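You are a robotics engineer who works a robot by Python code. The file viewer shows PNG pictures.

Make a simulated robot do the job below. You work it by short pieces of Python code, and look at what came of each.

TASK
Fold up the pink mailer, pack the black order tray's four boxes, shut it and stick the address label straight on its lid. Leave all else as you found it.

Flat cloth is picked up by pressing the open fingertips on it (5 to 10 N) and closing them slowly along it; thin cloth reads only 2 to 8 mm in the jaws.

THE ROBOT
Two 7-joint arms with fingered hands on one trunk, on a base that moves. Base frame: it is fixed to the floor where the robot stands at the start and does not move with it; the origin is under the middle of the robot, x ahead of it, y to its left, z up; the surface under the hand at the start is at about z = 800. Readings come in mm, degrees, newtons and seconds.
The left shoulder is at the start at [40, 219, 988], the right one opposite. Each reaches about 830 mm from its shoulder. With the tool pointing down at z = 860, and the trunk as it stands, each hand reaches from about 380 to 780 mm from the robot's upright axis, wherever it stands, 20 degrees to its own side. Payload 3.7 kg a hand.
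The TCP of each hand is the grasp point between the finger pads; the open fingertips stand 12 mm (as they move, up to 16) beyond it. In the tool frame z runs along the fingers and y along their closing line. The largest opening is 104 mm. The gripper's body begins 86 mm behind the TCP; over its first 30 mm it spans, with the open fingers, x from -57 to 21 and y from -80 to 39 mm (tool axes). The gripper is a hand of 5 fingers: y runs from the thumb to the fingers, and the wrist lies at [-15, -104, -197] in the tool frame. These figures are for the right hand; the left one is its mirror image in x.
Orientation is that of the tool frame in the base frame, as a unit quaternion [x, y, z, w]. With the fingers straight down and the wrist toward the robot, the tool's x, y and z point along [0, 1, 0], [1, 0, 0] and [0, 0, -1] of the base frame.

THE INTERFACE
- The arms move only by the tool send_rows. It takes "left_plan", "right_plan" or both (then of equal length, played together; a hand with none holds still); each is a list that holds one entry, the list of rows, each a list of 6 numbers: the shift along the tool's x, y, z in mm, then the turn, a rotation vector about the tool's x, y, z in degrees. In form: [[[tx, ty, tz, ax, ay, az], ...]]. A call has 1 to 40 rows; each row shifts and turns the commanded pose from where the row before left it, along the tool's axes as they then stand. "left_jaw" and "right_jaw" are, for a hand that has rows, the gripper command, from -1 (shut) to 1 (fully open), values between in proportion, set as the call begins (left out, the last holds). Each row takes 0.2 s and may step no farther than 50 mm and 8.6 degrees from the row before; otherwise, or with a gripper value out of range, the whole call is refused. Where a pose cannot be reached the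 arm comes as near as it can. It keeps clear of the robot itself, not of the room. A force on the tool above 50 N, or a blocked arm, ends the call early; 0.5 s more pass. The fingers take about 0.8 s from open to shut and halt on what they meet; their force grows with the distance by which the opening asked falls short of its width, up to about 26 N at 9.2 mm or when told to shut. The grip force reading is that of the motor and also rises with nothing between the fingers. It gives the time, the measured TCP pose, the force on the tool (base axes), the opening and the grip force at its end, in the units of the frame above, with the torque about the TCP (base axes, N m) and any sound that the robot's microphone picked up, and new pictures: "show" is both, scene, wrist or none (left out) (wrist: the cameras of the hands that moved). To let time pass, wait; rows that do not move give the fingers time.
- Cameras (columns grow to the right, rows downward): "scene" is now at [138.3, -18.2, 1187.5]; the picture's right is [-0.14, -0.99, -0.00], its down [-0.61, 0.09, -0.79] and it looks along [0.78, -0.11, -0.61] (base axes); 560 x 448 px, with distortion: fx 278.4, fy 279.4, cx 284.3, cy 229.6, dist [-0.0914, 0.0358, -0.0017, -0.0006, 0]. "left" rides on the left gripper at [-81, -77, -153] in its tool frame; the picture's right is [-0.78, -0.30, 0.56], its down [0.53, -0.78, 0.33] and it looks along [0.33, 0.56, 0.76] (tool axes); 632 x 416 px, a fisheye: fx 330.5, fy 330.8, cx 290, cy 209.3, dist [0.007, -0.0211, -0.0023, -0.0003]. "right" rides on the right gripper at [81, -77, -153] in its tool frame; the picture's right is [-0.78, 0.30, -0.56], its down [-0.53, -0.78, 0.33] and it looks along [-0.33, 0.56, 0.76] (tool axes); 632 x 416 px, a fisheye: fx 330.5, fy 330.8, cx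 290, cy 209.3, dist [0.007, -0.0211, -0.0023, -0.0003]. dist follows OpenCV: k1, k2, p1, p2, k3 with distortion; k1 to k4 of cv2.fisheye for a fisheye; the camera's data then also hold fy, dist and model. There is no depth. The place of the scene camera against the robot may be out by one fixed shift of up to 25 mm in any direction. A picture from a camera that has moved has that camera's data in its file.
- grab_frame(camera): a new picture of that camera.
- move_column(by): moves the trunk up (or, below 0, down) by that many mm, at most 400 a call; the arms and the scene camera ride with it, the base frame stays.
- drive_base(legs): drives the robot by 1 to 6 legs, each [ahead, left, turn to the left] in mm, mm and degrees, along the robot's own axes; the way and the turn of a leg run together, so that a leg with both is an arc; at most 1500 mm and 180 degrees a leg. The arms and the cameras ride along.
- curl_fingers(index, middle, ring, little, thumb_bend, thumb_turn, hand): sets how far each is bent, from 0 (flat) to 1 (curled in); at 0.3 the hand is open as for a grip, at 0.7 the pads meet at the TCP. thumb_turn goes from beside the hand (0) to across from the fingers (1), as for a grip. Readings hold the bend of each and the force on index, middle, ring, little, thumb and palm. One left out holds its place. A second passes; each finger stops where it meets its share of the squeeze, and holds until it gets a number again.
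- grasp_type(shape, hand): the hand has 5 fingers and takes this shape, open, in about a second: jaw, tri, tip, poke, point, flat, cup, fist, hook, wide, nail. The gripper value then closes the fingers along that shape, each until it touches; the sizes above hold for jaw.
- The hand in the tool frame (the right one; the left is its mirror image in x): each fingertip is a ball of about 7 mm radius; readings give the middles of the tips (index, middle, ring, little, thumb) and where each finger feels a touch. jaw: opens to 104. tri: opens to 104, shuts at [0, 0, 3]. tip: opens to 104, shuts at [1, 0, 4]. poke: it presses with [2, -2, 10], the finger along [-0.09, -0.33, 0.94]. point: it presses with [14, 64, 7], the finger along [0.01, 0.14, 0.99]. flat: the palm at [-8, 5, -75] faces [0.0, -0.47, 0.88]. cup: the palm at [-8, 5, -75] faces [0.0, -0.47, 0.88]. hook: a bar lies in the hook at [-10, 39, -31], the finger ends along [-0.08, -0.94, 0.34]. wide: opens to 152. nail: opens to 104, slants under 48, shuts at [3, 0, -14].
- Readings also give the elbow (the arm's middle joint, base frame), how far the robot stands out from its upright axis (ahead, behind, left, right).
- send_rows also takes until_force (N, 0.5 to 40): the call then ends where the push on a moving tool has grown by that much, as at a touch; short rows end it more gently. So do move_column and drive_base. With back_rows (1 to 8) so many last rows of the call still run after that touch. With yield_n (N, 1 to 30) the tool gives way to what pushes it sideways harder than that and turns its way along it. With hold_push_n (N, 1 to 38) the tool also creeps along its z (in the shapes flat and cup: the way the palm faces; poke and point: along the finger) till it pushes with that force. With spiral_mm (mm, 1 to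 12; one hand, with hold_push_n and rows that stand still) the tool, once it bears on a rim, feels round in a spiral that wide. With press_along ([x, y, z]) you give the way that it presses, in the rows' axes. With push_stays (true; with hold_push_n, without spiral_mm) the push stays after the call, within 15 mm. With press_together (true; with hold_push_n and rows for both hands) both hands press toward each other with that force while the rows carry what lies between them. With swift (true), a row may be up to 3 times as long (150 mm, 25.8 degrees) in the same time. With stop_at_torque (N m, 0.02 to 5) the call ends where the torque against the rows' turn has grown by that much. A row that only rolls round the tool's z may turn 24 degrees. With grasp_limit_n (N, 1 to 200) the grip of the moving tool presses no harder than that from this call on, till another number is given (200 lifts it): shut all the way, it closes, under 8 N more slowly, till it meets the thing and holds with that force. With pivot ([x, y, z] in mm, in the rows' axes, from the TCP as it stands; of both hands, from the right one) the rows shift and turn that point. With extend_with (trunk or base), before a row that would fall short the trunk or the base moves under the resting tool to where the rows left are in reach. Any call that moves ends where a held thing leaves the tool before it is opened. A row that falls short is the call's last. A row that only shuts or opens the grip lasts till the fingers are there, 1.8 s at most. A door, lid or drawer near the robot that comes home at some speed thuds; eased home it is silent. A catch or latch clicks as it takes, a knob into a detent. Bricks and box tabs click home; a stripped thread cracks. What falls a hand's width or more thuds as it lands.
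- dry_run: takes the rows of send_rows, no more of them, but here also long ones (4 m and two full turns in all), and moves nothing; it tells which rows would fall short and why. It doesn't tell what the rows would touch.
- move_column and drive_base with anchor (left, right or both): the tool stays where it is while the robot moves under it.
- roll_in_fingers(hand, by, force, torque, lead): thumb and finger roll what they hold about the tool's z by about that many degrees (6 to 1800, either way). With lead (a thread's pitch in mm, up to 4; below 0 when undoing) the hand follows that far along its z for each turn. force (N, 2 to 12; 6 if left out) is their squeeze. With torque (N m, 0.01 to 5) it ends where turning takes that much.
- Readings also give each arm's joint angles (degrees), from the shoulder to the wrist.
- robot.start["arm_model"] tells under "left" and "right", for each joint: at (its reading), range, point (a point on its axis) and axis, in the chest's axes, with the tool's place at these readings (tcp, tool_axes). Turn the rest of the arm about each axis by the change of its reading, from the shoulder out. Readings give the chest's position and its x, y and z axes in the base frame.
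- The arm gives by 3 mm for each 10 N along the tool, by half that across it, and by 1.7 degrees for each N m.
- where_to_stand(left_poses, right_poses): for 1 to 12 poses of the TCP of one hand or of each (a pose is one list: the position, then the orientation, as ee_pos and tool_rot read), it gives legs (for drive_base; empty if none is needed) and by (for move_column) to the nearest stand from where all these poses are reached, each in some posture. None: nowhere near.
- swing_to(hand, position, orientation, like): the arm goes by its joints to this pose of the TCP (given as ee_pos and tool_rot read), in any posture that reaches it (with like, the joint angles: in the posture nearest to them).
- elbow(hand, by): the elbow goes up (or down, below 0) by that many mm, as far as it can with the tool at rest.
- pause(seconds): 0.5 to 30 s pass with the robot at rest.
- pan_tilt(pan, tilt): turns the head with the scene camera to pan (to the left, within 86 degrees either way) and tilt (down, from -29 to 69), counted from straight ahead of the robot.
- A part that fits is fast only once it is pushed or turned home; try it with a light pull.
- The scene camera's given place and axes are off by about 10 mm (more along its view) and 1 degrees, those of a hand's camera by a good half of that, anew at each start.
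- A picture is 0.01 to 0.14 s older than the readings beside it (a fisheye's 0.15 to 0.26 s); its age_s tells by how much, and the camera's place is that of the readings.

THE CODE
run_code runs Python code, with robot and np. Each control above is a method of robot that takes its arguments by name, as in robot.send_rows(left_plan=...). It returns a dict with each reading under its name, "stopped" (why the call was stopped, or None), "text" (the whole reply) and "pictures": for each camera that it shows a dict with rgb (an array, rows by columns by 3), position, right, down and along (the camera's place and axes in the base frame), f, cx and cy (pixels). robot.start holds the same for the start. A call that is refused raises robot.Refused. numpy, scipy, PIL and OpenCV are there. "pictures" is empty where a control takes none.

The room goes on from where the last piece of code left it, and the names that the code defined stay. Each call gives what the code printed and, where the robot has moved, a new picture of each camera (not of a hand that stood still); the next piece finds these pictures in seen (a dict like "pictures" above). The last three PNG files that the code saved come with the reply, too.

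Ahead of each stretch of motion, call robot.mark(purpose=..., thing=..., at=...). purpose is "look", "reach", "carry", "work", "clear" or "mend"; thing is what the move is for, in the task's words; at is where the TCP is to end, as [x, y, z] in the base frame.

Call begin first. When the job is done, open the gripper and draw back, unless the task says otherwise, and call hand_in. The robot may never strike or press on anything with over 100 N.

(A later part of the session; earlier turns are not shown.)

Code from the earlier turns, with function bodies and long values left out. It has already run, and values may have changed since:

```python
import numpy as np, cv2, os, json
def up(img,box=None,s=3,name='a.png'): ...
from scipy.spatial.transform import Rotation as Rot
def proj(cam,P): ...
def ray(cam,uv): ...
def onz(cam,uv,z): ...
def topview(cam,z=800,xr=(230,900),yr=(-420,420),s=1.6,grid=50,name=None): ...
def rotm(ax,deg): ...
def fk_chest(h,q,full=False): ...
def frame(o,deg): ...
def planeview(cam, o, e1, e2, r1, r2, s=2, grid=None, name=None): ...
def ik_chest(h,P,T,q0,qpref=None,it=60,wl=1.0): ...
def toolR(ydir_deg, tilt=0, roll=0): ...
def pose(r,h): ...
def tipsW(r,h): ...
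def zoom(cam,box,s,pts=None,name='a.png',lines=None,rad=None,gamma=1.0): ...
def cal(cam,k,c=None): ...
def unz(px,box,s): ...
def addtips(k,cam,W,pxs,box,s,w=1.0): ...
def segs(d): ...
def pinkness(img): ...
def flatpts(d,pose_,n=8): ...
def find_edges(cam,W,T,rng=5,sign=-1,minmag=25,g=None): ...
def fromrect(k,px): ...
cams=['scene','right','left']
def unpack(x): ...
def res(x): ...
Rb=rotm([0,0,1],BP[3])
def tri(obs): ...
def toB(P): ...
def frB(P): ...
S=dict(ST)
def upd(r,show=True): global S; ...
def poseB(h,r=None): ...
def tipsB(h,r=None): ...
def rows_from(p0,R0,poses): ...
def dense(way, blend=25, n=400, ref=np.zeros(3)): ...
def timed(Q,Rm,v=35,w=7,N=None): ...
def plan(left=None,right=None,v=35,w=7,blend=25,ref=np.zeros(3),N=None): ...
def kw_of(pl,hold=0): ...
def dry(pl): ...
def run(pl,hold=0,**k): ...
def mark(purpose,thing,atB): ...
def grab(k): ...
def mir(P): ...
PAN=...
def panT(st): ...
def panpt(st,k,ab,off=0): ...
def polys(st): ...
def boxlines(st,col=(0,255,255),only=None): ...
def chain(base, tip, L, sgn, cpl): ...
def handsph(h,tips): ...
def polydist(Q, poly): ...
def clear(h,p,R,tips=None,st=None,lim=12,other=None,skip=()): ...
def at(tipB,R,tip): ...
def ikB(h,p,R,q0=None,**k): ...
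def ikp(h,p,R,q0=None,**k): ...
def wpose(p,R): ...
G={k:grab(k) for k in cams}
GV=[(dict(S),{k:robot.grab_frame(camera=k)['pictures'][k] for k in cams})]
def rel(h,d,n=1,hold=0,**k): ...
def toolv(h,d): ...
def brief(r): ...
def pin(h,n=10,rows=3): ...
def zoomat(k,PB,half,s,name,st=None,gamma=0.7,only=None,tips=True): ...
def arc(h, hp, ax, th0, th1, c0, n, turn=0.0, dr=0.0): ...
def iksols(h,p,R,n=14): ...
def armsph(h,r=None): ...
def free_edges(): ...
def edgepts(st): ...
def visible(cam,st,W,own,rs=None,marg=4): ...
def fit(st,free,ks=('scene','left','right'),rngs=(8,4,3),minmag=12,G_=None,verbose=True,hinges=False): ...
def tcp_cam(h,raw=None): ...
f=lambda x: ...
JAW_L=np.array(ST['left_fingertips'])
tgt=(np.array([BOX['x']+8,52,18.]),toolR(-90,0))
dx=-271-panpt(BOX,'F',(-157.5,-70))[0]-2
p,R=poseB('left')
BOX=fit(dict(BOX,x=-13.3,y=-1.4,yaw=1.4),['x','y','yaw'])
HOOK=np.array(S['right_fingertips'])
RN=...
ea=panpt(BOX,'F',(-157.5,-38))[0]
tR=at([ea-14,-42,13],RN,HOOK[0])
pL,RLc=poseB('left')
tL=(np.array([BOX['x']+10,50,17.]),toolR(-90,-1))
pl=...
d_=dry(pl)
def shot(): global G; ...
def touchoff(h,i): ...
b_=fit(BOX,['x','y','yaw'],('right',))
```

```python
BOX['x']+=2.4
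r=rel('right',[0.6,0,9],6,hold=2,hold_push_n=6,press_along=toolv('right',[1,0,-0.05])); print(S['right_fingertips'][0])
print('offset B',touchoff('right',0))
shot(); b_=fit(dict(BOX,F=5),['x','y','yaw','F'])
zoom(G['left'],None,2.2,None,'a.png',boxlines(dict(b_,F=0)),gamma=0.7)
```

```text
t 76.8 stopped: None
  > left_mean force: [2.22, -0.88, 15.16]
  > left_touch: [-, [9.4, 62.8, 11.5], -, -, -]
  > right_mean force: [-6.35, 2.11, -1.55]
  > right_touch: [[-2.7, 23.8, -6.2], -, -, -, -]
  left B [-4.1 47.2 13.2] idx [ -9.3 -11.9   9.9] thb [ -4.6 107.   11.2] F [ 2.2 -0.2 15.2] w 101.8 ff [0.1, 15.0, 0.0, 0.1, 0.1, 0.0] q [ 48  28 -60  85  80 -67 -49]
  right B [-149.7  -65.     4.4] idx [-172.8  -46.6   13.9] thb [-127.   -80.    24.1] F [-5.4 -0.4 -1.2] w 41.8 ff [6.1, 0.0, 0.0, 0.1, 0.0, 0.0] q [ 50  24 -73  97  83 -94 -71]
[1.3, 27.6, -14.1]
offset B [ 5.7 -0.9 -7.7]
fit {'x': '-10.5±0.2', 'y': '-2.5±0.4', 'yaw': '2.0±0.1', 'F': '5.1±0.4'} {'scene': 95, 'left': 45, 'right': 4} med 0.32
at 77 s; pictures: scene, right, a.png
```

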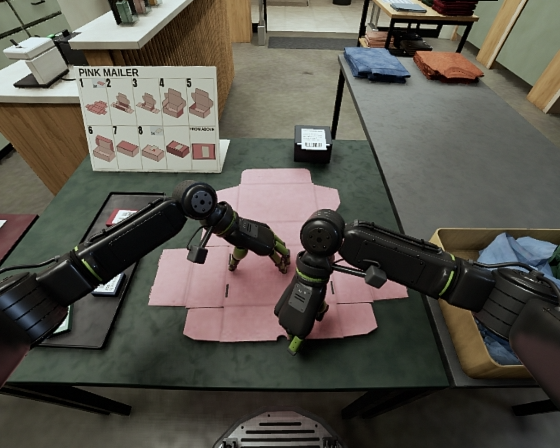

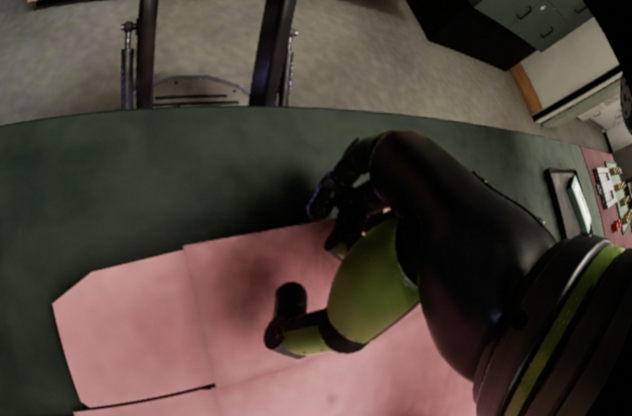

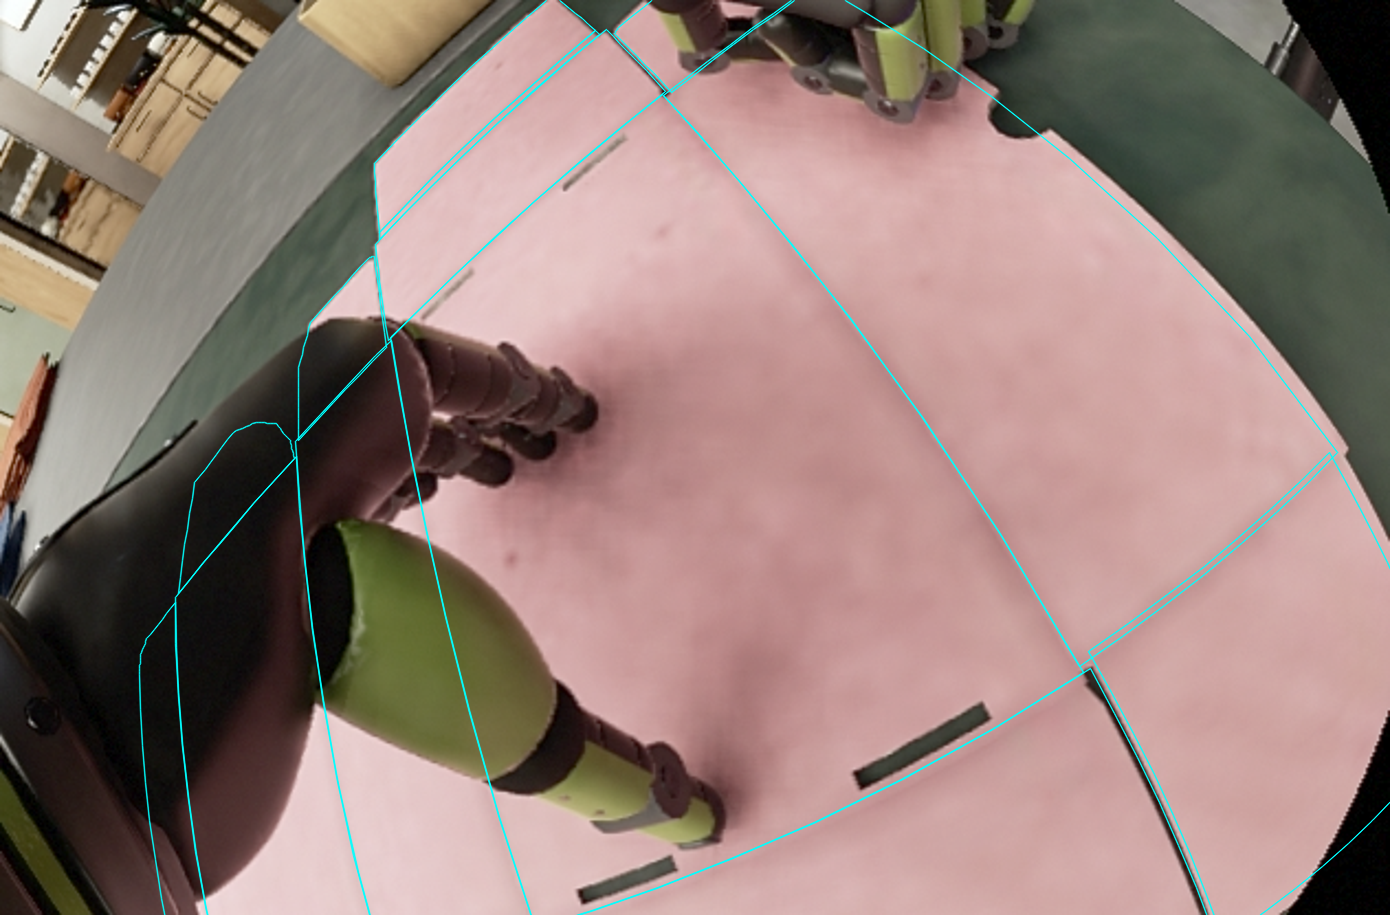

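```python
BOX.update(x=-10.5,y=-2.5,yaw=2.0,F=5.1)
r=pin('left',24,3)
def hinge(st,k):
    par,p,ax,_=PAN[k]; R,t=panT(st)[par]; return R@np.r_[p,-0.8]+t,R@np.r_[ax,0]
def nailarc(h,k,th0,th1,corner,n,push,turn=None,lat=0,pre=0,hold=2,st=None):
    st=st or BOX
    hp,ax=hinge(st,k); p,R=poseB(h); c0=p+R@corner
    v=c0-hp; v-=ax*(v@ax)
    turn=(th1-th0) if turn is None else turn
    pl=arc(h,hp,ax,th0,th1,c0,n,turn)
    pl[h]=[(p,R)]*pre+[(q+ax*lat*min(1,(i+1)/2),Q) for i,(q,Q) in enumerate(pl[h])]
    d=-rotm(ax,(th1-th0-turn)/2)@v
    mark('work','pink mailer '+NAMES.get(k,k),pl[h][-1][0])
    r=run(pl,hold=hold,hold_push_n=push,press_along=toolv(h,d))
    p,R=poseB(h); v=p+R@corner-hp; v-=ax*(v@ax); u=v/np.linalg.norm(v); F=-np.array(r.get(h+'_mean force',r[h+'_wrist_force']))@Rb
    print('radius %.1f angle %.1f  Fn %.2f Ft %.2f Flat %.2f'%(np.linalg.norm(v),np.degrees(np.arctan2(v[2],np.cross(ax,[0,0,1])@v)),-F@u,F@np.cross(ax,u),F@ax))
    return r
NAMES={'F':'front wall','K':'back wall','oR':'right side wall','oL':'left side wall','lid':'lid'}
CORN=np.array([-2.8,24.4,-6.1])
r=nailarc('right','F',5,18,CORN,7,9,turn=8,lat=1.2,pre=2)
print('offset B',touchoff('right',0))
shot(); b_=fit(dict(BOX,F=17),['x','y','yaw','F'])
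zoom(G['left'],None,2.2,None,'a.png',boxlines(b_),gamma=0.7)
```

```text
t 77.8 stopped: None
  > left_mean force: [1.68, -1.04, 19.6]
  > left_touch: [-, [9.0, 61.8, 11.5], -, -, -]
  > right_mean force: [-5.56, 1.25, -1.38]
  > right_touch: [[-3.1, 23.6, -6.3], -, -, -, -]
  left B [-3.1 46.1 10.2] idx [ -8.6 -13.1   7.6] thb [ -3.3 105.9   7.5] F [ 0.3  0.2 21.1] w 101.0 ff [0.0, 21.0, 0.0, 0.0, 0.0, 0.0] q [ 48  28 -59  84  81 -67 -51]
  right B [-149.8  -65.     4.6] idx [-172.9  -46.6   14.1] thb [-127.1  -79.9   24.3] F [-5.8 -0.1 -2.7] w 41.7 ff [4.8, 0.0, 0.0, 0.1, 0.0, 0.0] q [ 50  24 -73  97  83 -94 -71]
t 80.4 stopped: None
  > left_mean force: [0.49, 1.06, 24.26]
  > left_touch: [-, [8.8, 61.7, 11.6], -, -, -]
  > right_mean force: [0.06, 0.12, 0.26]
  left B [-3.1 46.  10.1] idx [ -8.6 -13.2   7.9] thb [ -3.3 105.8   6.9] F [ 0.2  1.5 23.8] w 101.6 ff [0.1, 24.3, 0.0, 0.0, 0.1, 0.0] q [ 47  28 -59  84  81 -66 -51]
  right B [-129.7  -62.8   17.6] idx [-151.3  -44.4   30.2] thb [-104.6  -77.8   34. ] F [ 0.1  0.5 -0.2] w 41.9 ff [0.0, 0.1, 0.0, 0.0, 0.0, 0.0] q [ 52  20 -70  86  90 -99 -76]
radius 62.9 angle 159.1  Fn 0.06 Ft -0.26 Flat -0.13
offset B [ 5.  -0.7 -8.4]
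fit {'x': '-11.0±0.2', 'y': '-2.4±0.4', 'yaw': '1.9±0.1', 'F': '0.4±0.4'} {'scene': 95, 'left': 34} med 0.22
at 80 s; pictures: scene, right, a.png
```

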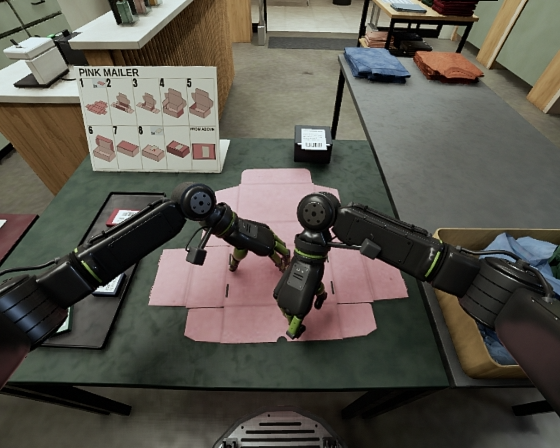

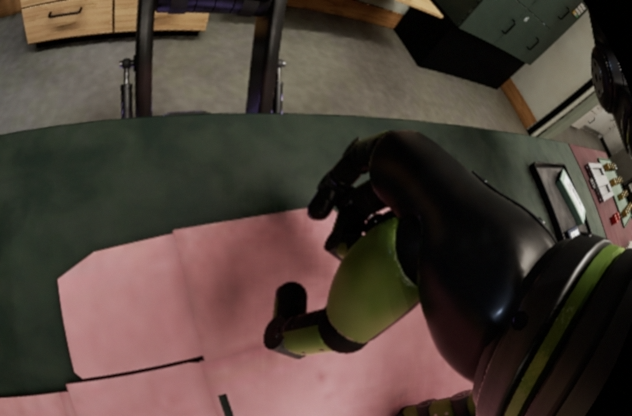

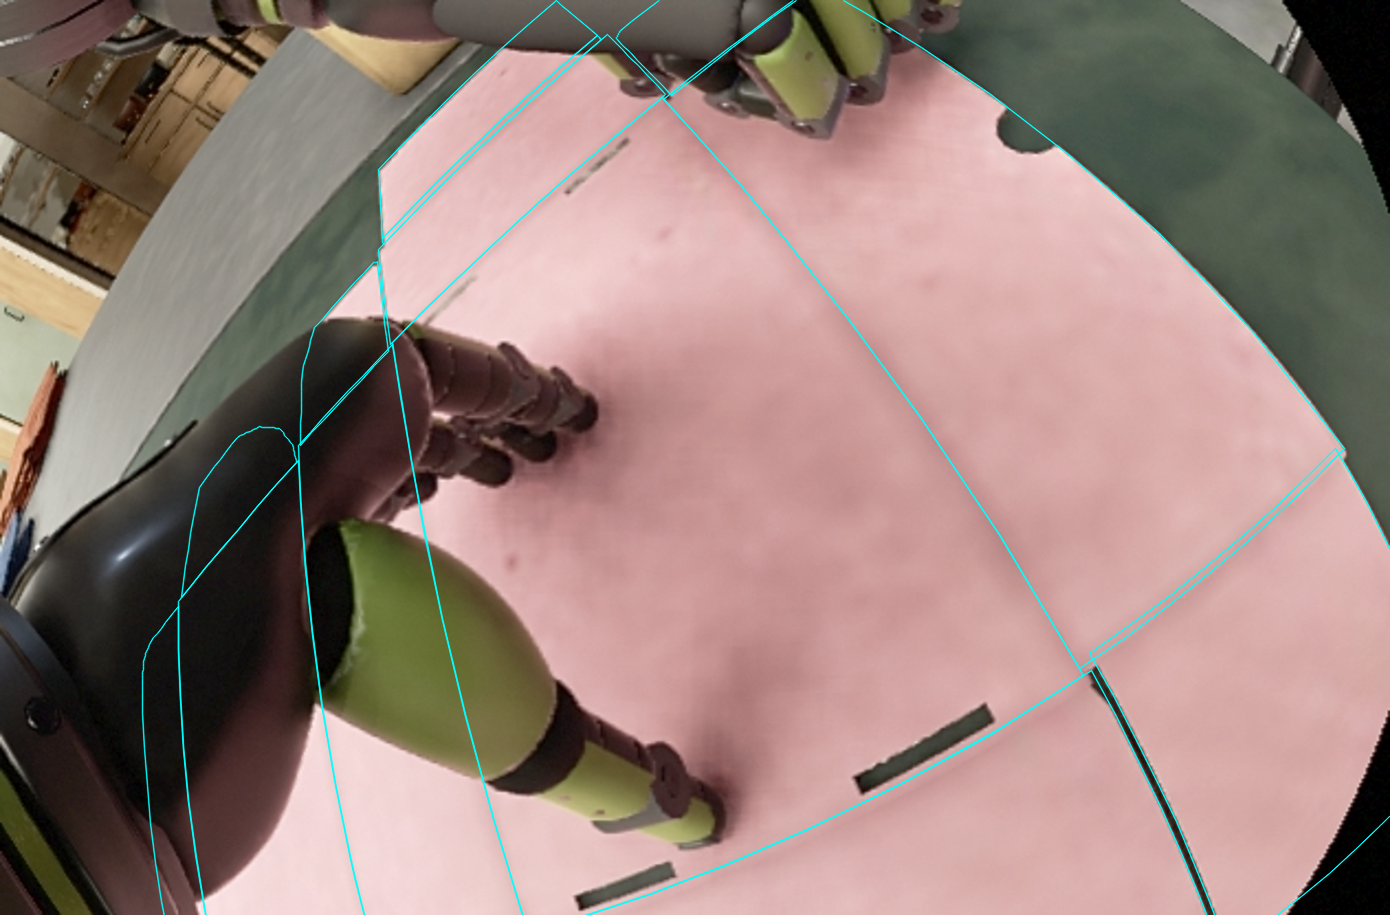

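```python
BOX.update(x=-11.0,y=-2.4,yaw=1.9,F=0.)
def upd(r,show=True):
    for h in('left','right'):
        if h+'_ee_pos' in r: S.pop(h+'_touch',None); S.pop(h+'_mean force',None)
    S.update({k:v for k,v in r.items() if k!='pictures'})
    if show: brief(r)
    return r
def cmdB(h):
    p,R=poseB(h); F=np.array(S[h+'_wrist_force'])@Rb; T=np.array(S[h+'_wrist_torque'])@Rb
    if np.linalg.norm(F)<2: return p,R
    return p-R@((R.T@F)*[0.15,0.15,0.3]),Rot.from_rotvec(-np.radians(1.7)*T).as_matrix()@R
def plan(left=None,right=None,v=35,w=7,blend=25,ref=np.zeros(3),N=None):
    D={h:dense([cmdB(h)]+list(x),blend,ref=ref) for h,x in(('left',left),('right',right)) if x is not None}
    n=N or max(len(timed(*D[h],v,w)) for h in D)
    pl={h:timed(*D[h],v,w,n) for h in D}; pl['cmd']=True; return pl
def kw_of(pl,hold=0):
    f=cmdB if pl.get('cmd') else poseB
    return {h+'_plan':[rows_from(*f(h),pl[h])+[[0]*6]*hold] for h in('left','right') if h in pl}
def dry(pl):
    r=robot.dry_run(**kw_of(pl)); print('dry:',r['text'].split('\n')[0][:500], [l[:400] for l in r['text'].split('\n')[1:] if 'short' in l]); return 'short' not in r['text']
def check(pl,st=None,lim=8,tips={},step=1,skip=()):
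    worst={}
    hs=[h for h in('left','right') if h in pl]
    for h in hs:
        o='left' if h=='right' else 'right'
        for i in range(0,len(pl[h]),step):
            po=pl[o][i] if o in pl else poseB(o); s_=st(i) if callable(st) else st
            for k,v in clear(h,*pl[h][i],tips=tips.get(h),st=s_,lim=lim,other=(o,*po,tips.get(o)),skip=skip).items():
                if (h,k) not in worst or v[-1]<worst[h,k][0][-1]: worst[h,k]=(v,i)
    print('near:',{f'{h[0]}:{k}':(v,i) for (h,k),(v,i) in worst.items()})
print(np.round(cmdB('left')[0]-poseB('left')[0],1),S['left_wrist_torque'])
TL=np.array(S['left_fingertips']); TR=np.array(S['right_fingertips'])
eL=panpt(BOX,'iL',(75.3,252)); eR=panpt(BOX,'iR',(75.3,-250)); print(eL,eR)
tL=at([eL[0]+13,250,13],toolR(-65,8),TL[4]); tR=at([eR[0]+13,-248,14],toolR(65,6),TR[4])
pL,RLc=poseB('left'); pR,RRc=poseB('right')
pl=plan(left=[(pL+[0,5,25],RLc),(tL[0]+[0,0,20],tL[1]),tL],right=[(pR+[10,-15,12],RRc),(tR[0]+[0,0,22],tR[1]),tR],blend=15)
check(pl,BOX)
if dry(pl):
    mark('mend','pink mailer (draw to the table edge)',tR[0]); r=run(pl)
    shot(); zoom(G['left'],None,2,tipsW(S,'left'),'a.png',boxlines(BOX),gamma=0.7,rad=7); zoom(G['right'],None,2,tipsW(S,'right'),'b.png',boxlines(BOX),gamma=0.7,rad=7)
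```

```text
[-0.  -0.3 -7.1] [-1.5, 0.11, 0.02]
[ 55.90349631 251.95803935   0.        ] [  72.54739586 -249.76596905    0.        ]
near: {'l:base': (('m2', -1.8), 0), 'l:table': (('m2', -0.2), 0), 'l:other': (('palm', 'palm', 56.3), 1), 'r:other': (('palm', 'palm', 56.3), 1)}
dry: every row is in reach []
t 83.6 stopped: None
  left B [ 90.2 203.5  17.4] idx [110.6 147.7  21.5] thb [ 64.7 256.8   8. ] F [ 0.3 -0.6  0.4] w 101.3 ff [0.0, 0.0, 0.0, 0.0, 0.1, 0.0] q [ 44  38 -46  70  90 -60 -57]
  right B [  99.7 -222.1    1.4] idx [ 109.4 -197.8   18.1] thb [  85.8 -250.1   13.5] F [-0.2  0.6 -0.1] w 41.9 ff [0.0, 0.1, 0.1, 0.0, 0.0, 0.1] q [ 46  36 -46  64  90 -60 -61]
at 84 s; pictures: scene, right, left, a.png, b.png
```

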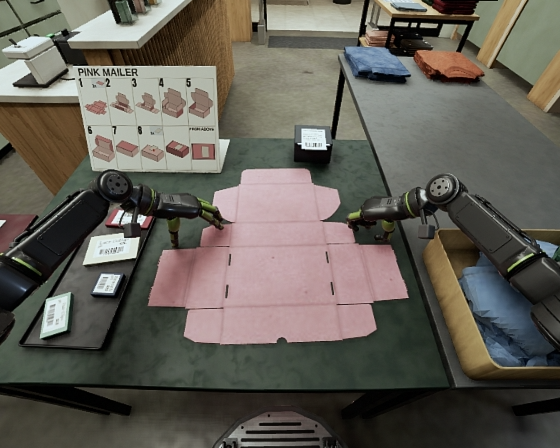

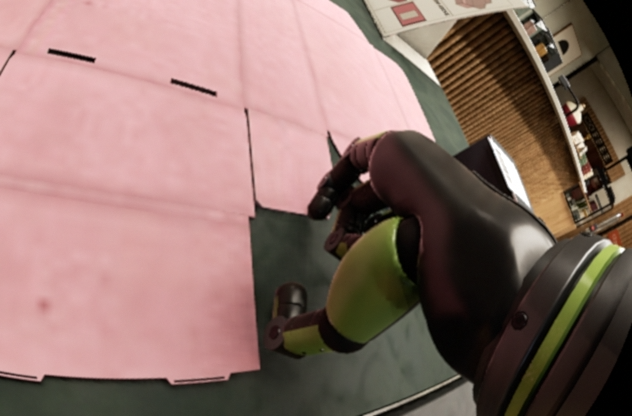

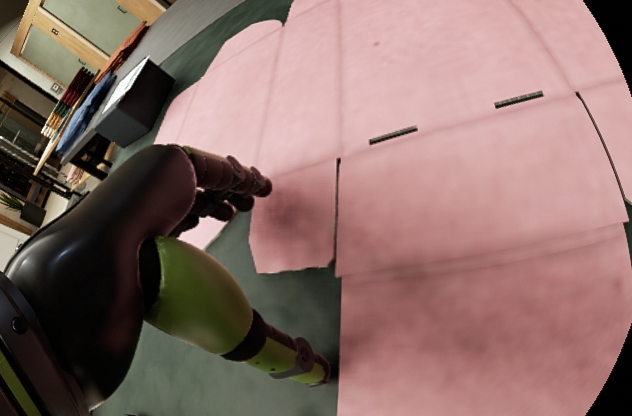

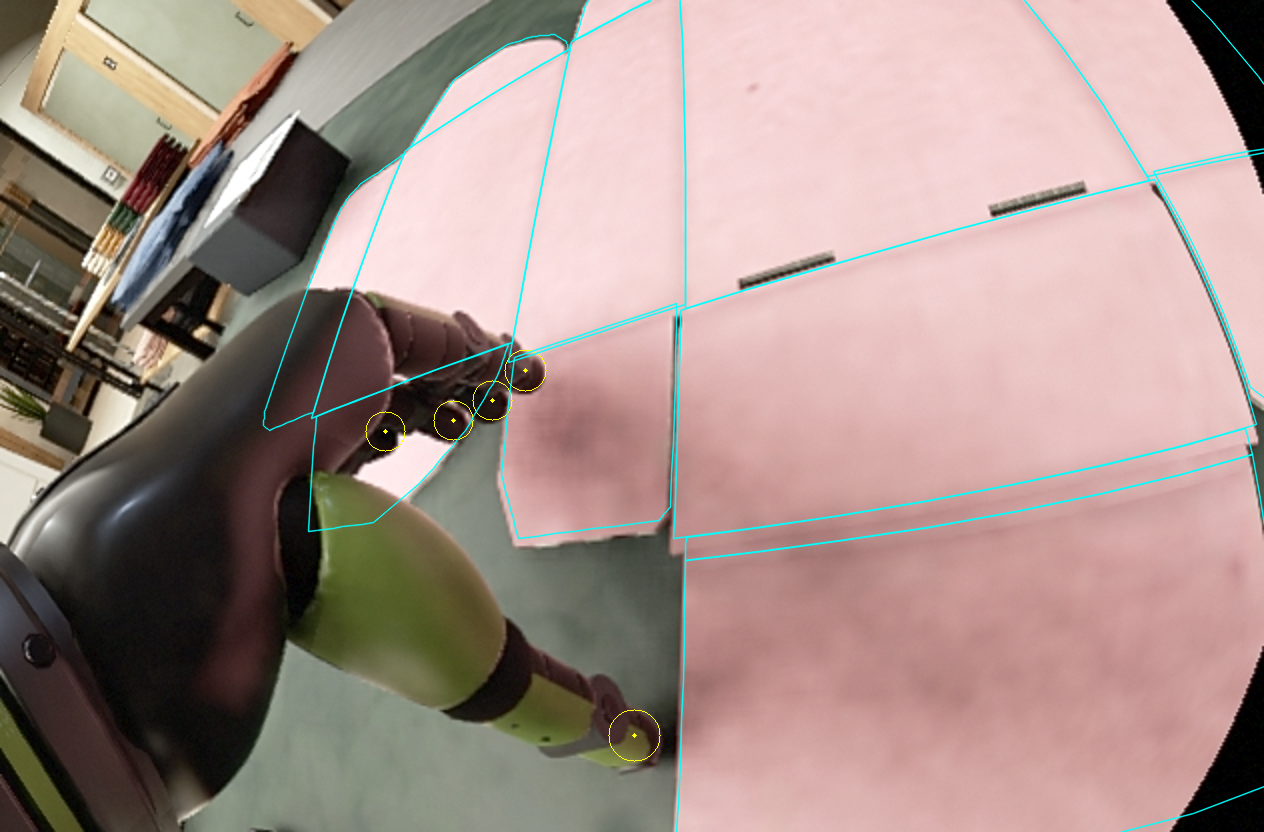

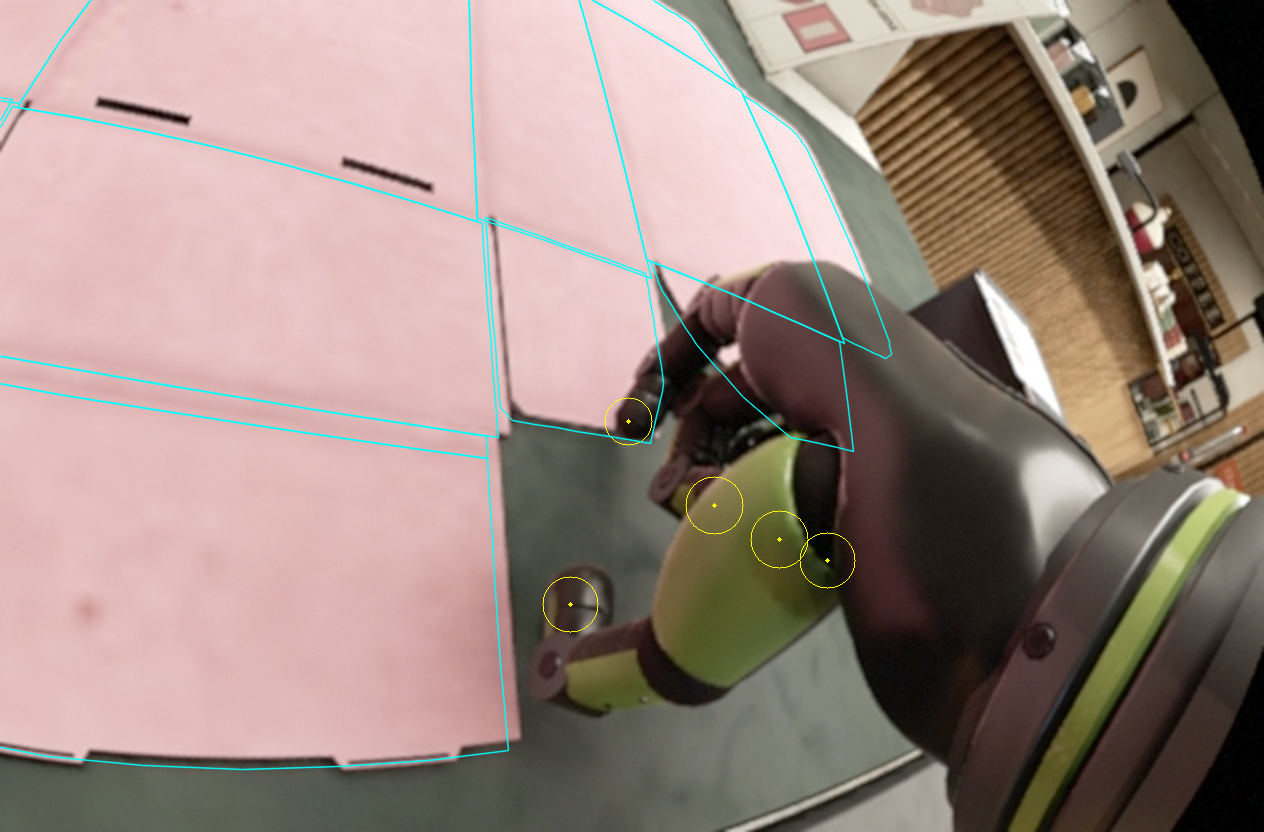

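```python
pL,RLc=poseB('left'); pR,RRc=poseB('right'); cL=tipsB('left')[4]; cR=tipsB('right')[4]
tL=at([cL[0]+1,cL[1],6.8],RLc,TL[4]); tR=at([cR[0]+4,cR[1],7.2],toolR(72,4),TR[4])
r=run(plan(left=[tL],right=[tR],N=3))
cL=tipsB('left')[4]; cR=tipsB('right')[4]; pL,RLc=poseB('left'); pR,RRc=poseB('right')
aE=-113+75.3+6
pl={'left':[(pL,RLc)]*3+timed(*dense([(pL,RLc),(pL+[aE-cL[0],0,0],RLc)]),N=10),'right':[(pR,RRc)]*3+timed(*dense([(pR,RRc),(pR+[aE+1-cR[0],0,0],RRc)]),N=10)}
check(pl,BOX,step=3)
if dry(pl):
    mark('work','pink mailer (draw to the table edge)',pl['right'][-1][0]); r=run(pl,hold=1,hold_push_n=1.5)
    shot(); BOX=fit(dict(BOX,x=-113,yaw=0),['x','y','yaw'],rngs=(10,6,4,3))
    zoom(G['scene'],(100,130,460,430),3.5,None,'a.png',boxlines(BOX))
```

```text
t 84.8 stopped: None
  left B [ 92.5 203.4  17.1] idx [112.9 147.6  21.2] thb [ 67.  256.7   7.7] F [ 0.8 -0.5 -0.2] w 101.3 ff [0.1, 0.0, 0.0, 0.0, 0.0, 0.1] q [ 45  38 -46  69  90 -60 -57]
  right B [ 100.3 -219.8   -5.2] idx [ 107.3 -194.2   10.9] thb [  89.9 -248.9    7.7] F [-0.2 -0.6 -0.1] w 41.9 ff [0.0, 0.1, 0.1, 0.0, 0.1, 0.0] q [ 48  33 -47  57  92 -66 -69]
near: {'l:iL': (('t2', 0.7), 6), 'l:table': (('t2', 2.3), 0), 'r:eKR': (('i2', 3.9), 0), 'r:iR': (('t2', 0.7), 6), 'r:table': (('t2', 2.3), 0), 'r:oR': (('i2', 3.9), 6), 'r:sR': (('i2', 6.2), 6)}
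dry: every row is in reach []
t 88.0 stopped: None
  > left_touch: [-, -, -, -, [-1.1, -61.3, 6.4]]
  > right_touch: [-, -, -, -, [-1.0, -32.2, -7.8]]
  left B [ -8.1 201.9  13.5] idx [ 12.4 146.2  17.5] thb [-33.7 255.5   5.9] F [ 1.6 -1.   3.3] w 96.4 ff [0.1, 0.1, 0.1, 0.0, 2.9, 0.1] q [ 30  52 -44  95  87 -53 -46]
  right B [ -21.2 -219.6   -6.6] idx [ -14.2 -194.     9.5] thb [ -31.6 -248.7    6.3] F [ 1.9 -0.6  3.2] w 42.4 ff [0.0, 0.0, 0.1, 0.0, 2.7, 0.1] q [ 30  51 -45  93  89 -57 -54]
fit {'x': '-113.0±0.2', 'y': '-0.4±0.3', 'yaw': '0.2±0.1'} {'scene': 161, 'left': 58, 'right': 48} med 0.31
at 88 s; pictures: scene, right, left, a.png
```

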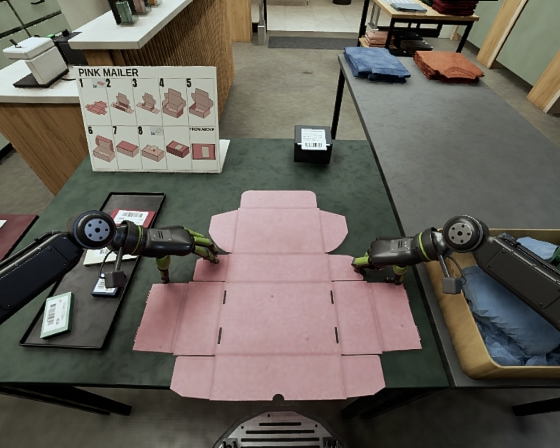

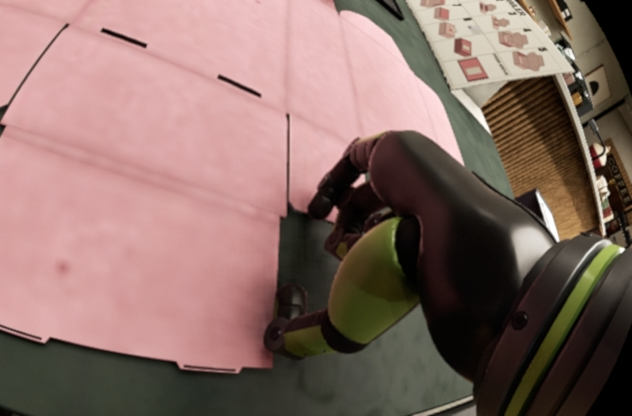

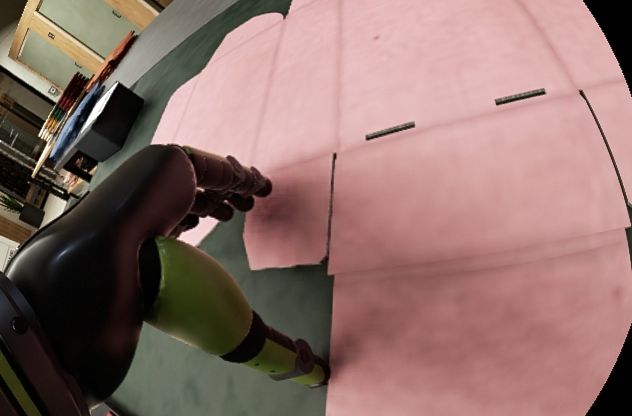

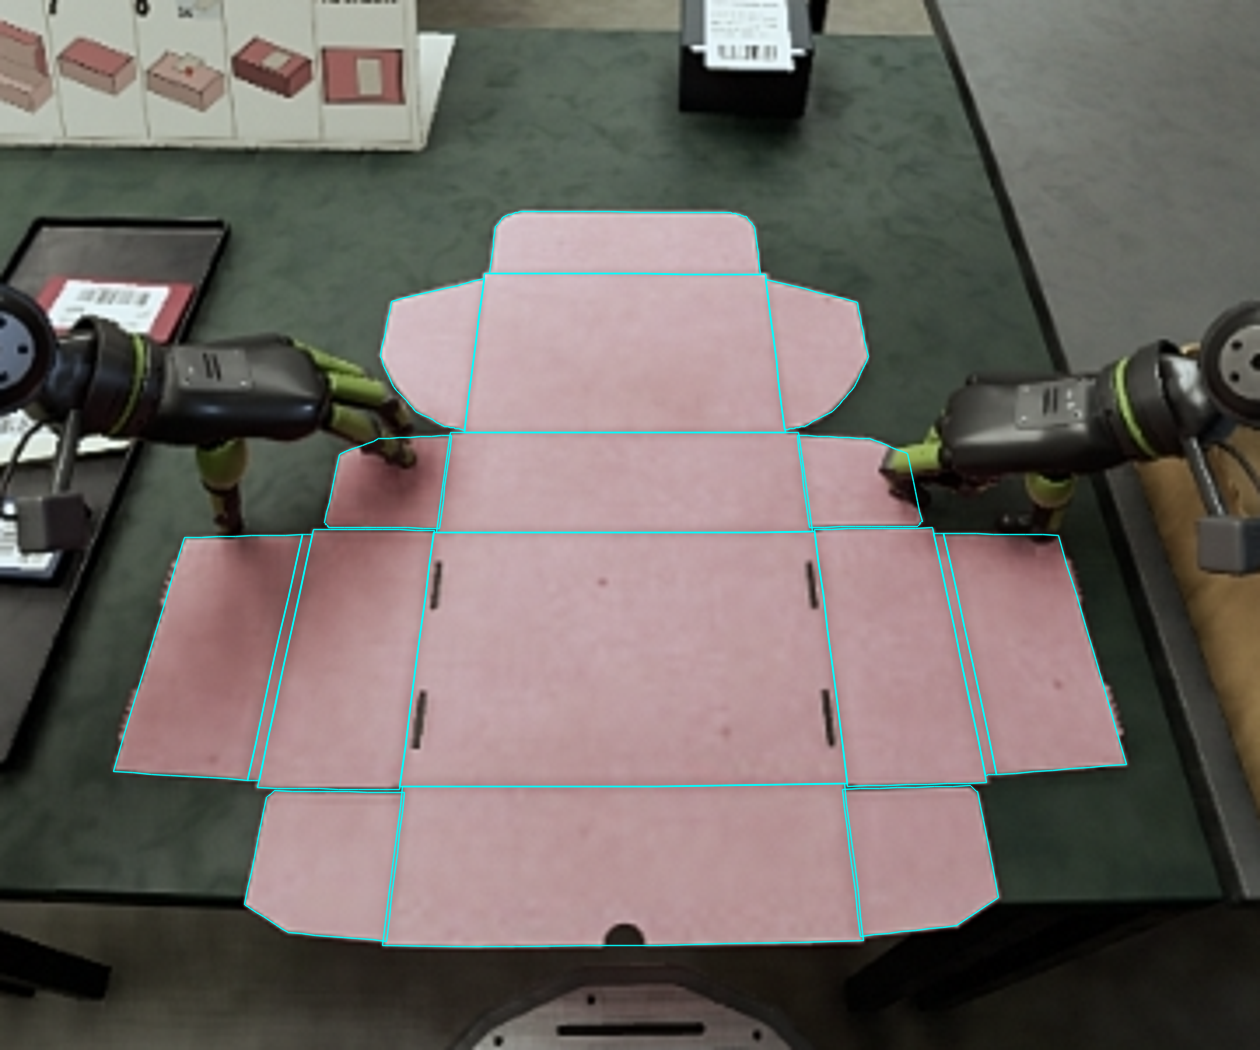

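```python
TL=np.array(JAW_L); TR=np.array(HOOK)
pL,RLc=poseB('left'); pR,RRc=poseB('right')
tL=(np.array([BOX['x']+12,50,19.]),toolR(-90,-1)); RH=toolR(172,-32)
tR=at([-289,-85,-13],RH,HOOK[0])
for F in (125,135): print(clear('left',tL[0]-[0,0,7],tL[1],tips=TL,st=dict(BOX,F=F)))
pl=plan(left=[(pL+[4,-4,18],RLc),(tL[0]+[0,10,12],tL[1]),tL],right=[(pR+[2,4,22],RRc),at([-200,-130,48],toolR(135,-15),HOOK[0]),at([-292,-88,30],RH,HOOK[0]),tR],blend=15)
check(pl,BOX,tips={'left':TL})
if dry(pl):
    mark('reach','pink mailer front wall',tR[0]); r=run(pl)
    r=rel('left',[0,0,-10],5,until_force=4)
    r=pin('left',22,5)
    shot(); BOX=fit(BOX,['x','y','yaw'])
    zoom(G['right'],None,2,tipsW(S,'right'),'b.png',boxlines(BOX),gamma=0.6,rad=7)
```

```text
{'base': ('m2', -0.2), 'oL': ('t2', 10.3), 'table': ('m2', 1.4)}
{'base': ('m2', -0.2), 'oL': ('t2', 10.3), 'table': ('m2', 1.4)}
near: {'l:iL': (('t2', 3.4), 0), 'l:table': (('t2', 2.4), 0), 'l:base': (('m2', 6.8), 17), 'r:table': (('i1', -23.1), 17), 'r:F': (('m1', 7.2), 17)}
dry: every row is in reach []
t 92.7 stopped: None
  left B [-99.7  49.7  19.5] idx [-104.9   -9.5   16. ] thb [-99.3 108.7  18. ] F [ 0.3  1.  -0.9] w 96.2 ff [0.0, 0.1, 0.0, 0.0, 0.0, 0.0] q [ 38  36 -58 109  71 -67 -35]
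  right B [-257.1  -87.5   -9.5] idx [-287.8  -84.4  -12.2] thb [-240.6  -91.5   18.5] F [0.1 0.7 0.4] w 42.6 ff [0.0, 0.0, 0.1, 0.1, 0.0, 0.1] q [ 44  29 -93 133  47 -97 -70]
t 94.3 stopped: stopped in row 5 (left hand): the force on the tool changed by as much as was asked; the commanded pose now lies on the row's line, as far along as the tool got
  > left_touch: [-, [9.0, 61.6, 11.3], -, -, -]
  left B [-99.1  49.5  12.5] idx [-104.4   -9.7    9.1] thb [-98.7 108.5  10.9] F [-0.4  0.3  0.9] w 96.3 ff [0.1, 1.4, 0.1, 0.1, 0.0, 0.0] q [ 37  36 -58 108  71 -67 -36]
  right B [-256.8  -87.7   -9.4] idx [-287.6  -84.6  -12.1] thb [-240.3  -91.6   18.6] F [ 1.2 -0.4  0. ] w 42.6 ff [0.0, 0.0, 0.0, 0.0, 0.0, 0.0] q [ 44  29 -93 133  47 -97 -70]
t 95.9 stopped: None
  > left_mean force: [-0.39, 3.88, 16.1]
  > left_touch: [-, [8.3, 60.1, 11.6], -, -, [-0.1, -59.4, 7.4]]
  > right_mean force: [0.06, -0.05, 0.1]
  left B [-99.7  48.6  10.6] idx [-104.9  -10.7    9. ] thb [-99.2 107.5   7.2] F [-2.3  5.6 23.3] w 96.0 ff [0.0, 21.0, 0.0, 0.0, 1.3, 0.0] q [ 36  37 -58 108  72 -65 -38]
  right B [-258.   -86.8   -8.8] idx [-288.7  -83.7  -11.5] thb [-241.4  -90.7   19.2] F [0.4 1.  0.5] w 42.6 ff [0.0, 0.1, 0.0, 0.1, 0.0, 0.0] q [ 44  29 -93 133  47 -97 -70]
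fit {'x': '-113.2±0.2', 'y': '-0.3±0.4', 'yaw': '0.1±0.1'} {'scene': 106, 'left': 49, 'right': 18} med 0.30
at 96 s; pictures: scene, right, left, b.png
```

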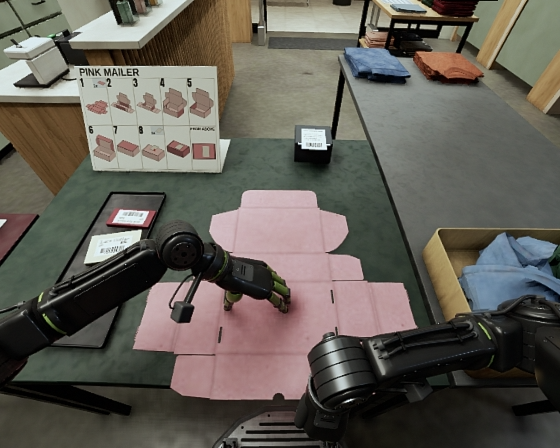

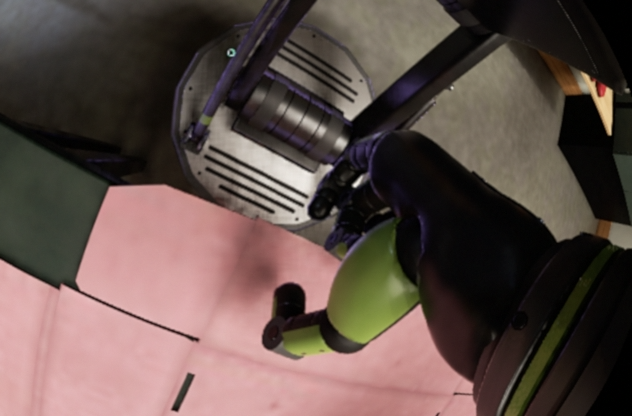

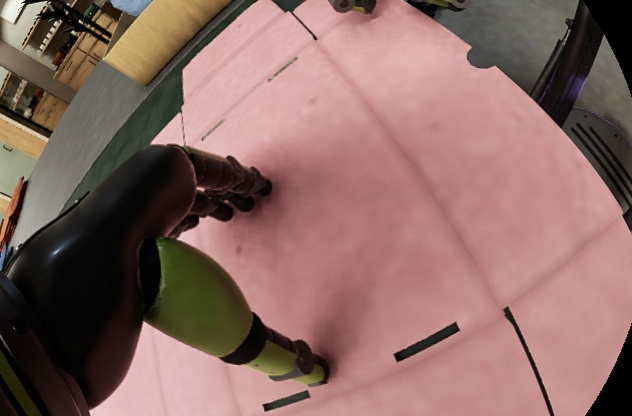

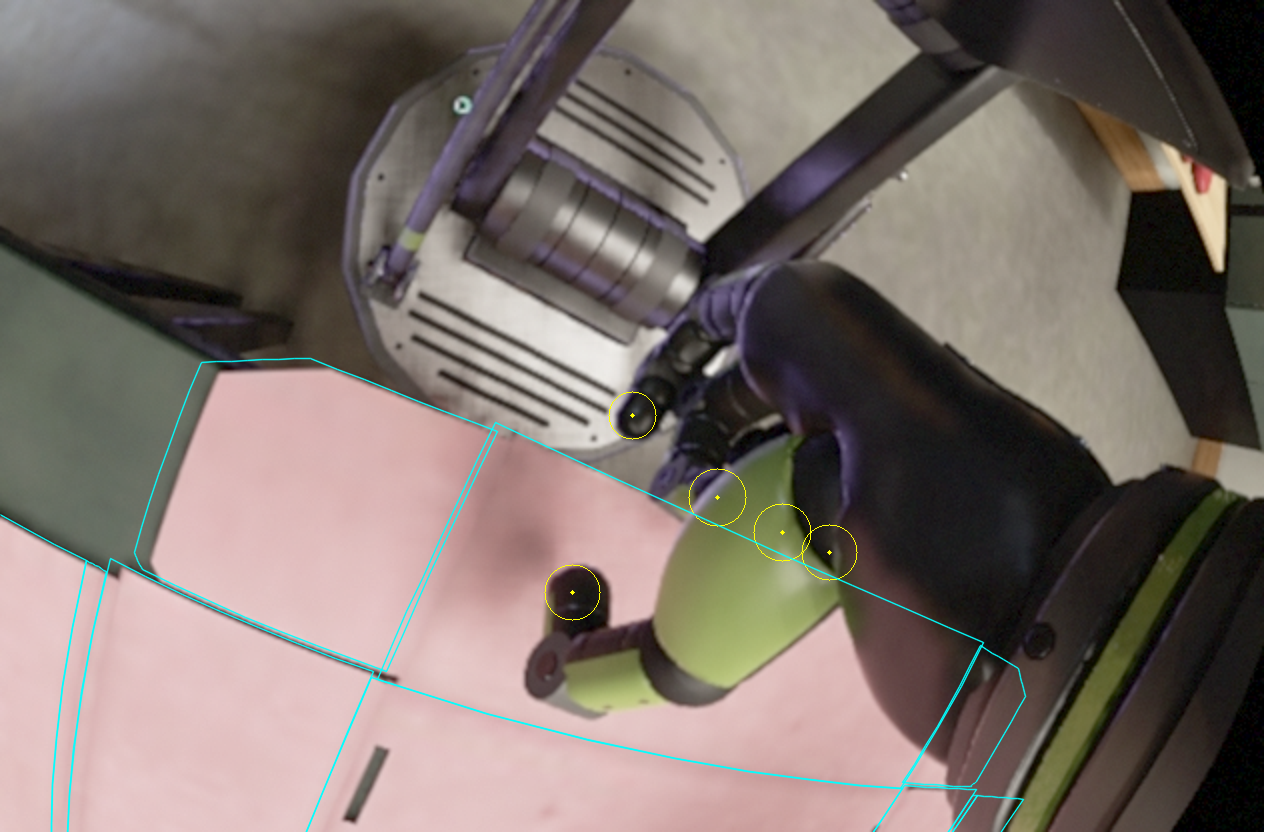

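```python
mark('reach','pink mailer front wall',[-268,-87,5])
r=rel('right',[-10,0,16],2)
r=upd(robot.grasp_type(shape='hook',hand='right'))
HK=np.array(S['right_fingertips']); print(HK,S['right_bend']); print(np.round(tipsB('right'),1))
shot(); zoom(G['right'],None,2,tipsW(S,'right'),'b.png',boxlines(BOX),gamma=0.6,rad=7)
zoom(G['left'],(300,0,632,150),4,tipsW(S,'right'),'a.png',None,gamma=0.6,rad=7)
```

```text
t 97.6 stopped: None
  > left_touch: [-, [7.8, 62.6, 10.6], -, -, [-0.2, -60.6, 8.0]]
  left B [-99.   49.1  11.1] idx [-104.3  -10.1    9.7] thb [-98.2 107.5   7.4] F [-2.3  9.9 23. ] w 94.4 ff [0.0, 21.0, 0.1, 0.1, 2.5, 0.0] q [ 36  37 -57 107  72 -65 -39]
  right B [-267.   -87.5    6.4] idx [-297.8  -84.4    3.7] thb [-250.4  -91.4   34.4] F [-0.6 -0.   0. ] w 42.6 ff [0.0, 0.1, 0.0, 0.1, 0.1, 0.0] q [ 44  28 -93 136  48 -99 -68]
t 99.2 stopped: None
  > left_touch: [-, [8.8, 66.3, 10.4], -, -, [-2.5, -63.2, 8.0]]
  left B [-98.9  50.1  10.6] idx [-104.2   -9.1    8.6] thb [-99.  108.4   8.7] F [-2.7  8.7 23. ] w 91.7 ff [0.0, 18.9, 0.0, 0.1, 3.1, 0.0] q [ 36  36 -58 107  72 -65 -38]
  right B [-267.7  -88.1    5.4] idx [-3.056e+02 -9.090e+01 -1.000e-01] thb [-338.8 -126.5   14.9] F [ 0.  -0.1 -0.1] w 40.1 ff [0.0, 0.0, 0.0, 0.0, 0.0, 0.0] q [ 44  28 -93 136  48 -99 -68]
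[[  8.1  34.4 -15. ]
 [ -9.7  40.2  -8. ]
 [-28.2  33.2 -15.1]
 [-47.   25.2 -28.6]
 [ 48.   50.1 -42.4]] [0.56, 0.48, 0.56, 0.63, 0.75, 0.17]
[[-3.056e+02 -9.090e+01 -1.000e-01]
 [-3.043e+02 -7.320e+01 -9.100e+00]
 [-2.995e+02 -5.510e+01  5.000e-01]
 [-2.972e+02 -3.640e+01  1.620e+01]
 [-3.388e+02 -1.265e+02  1.490e+01]]
at 99 s; pictures: scene, right, left, b.png, a.png
```

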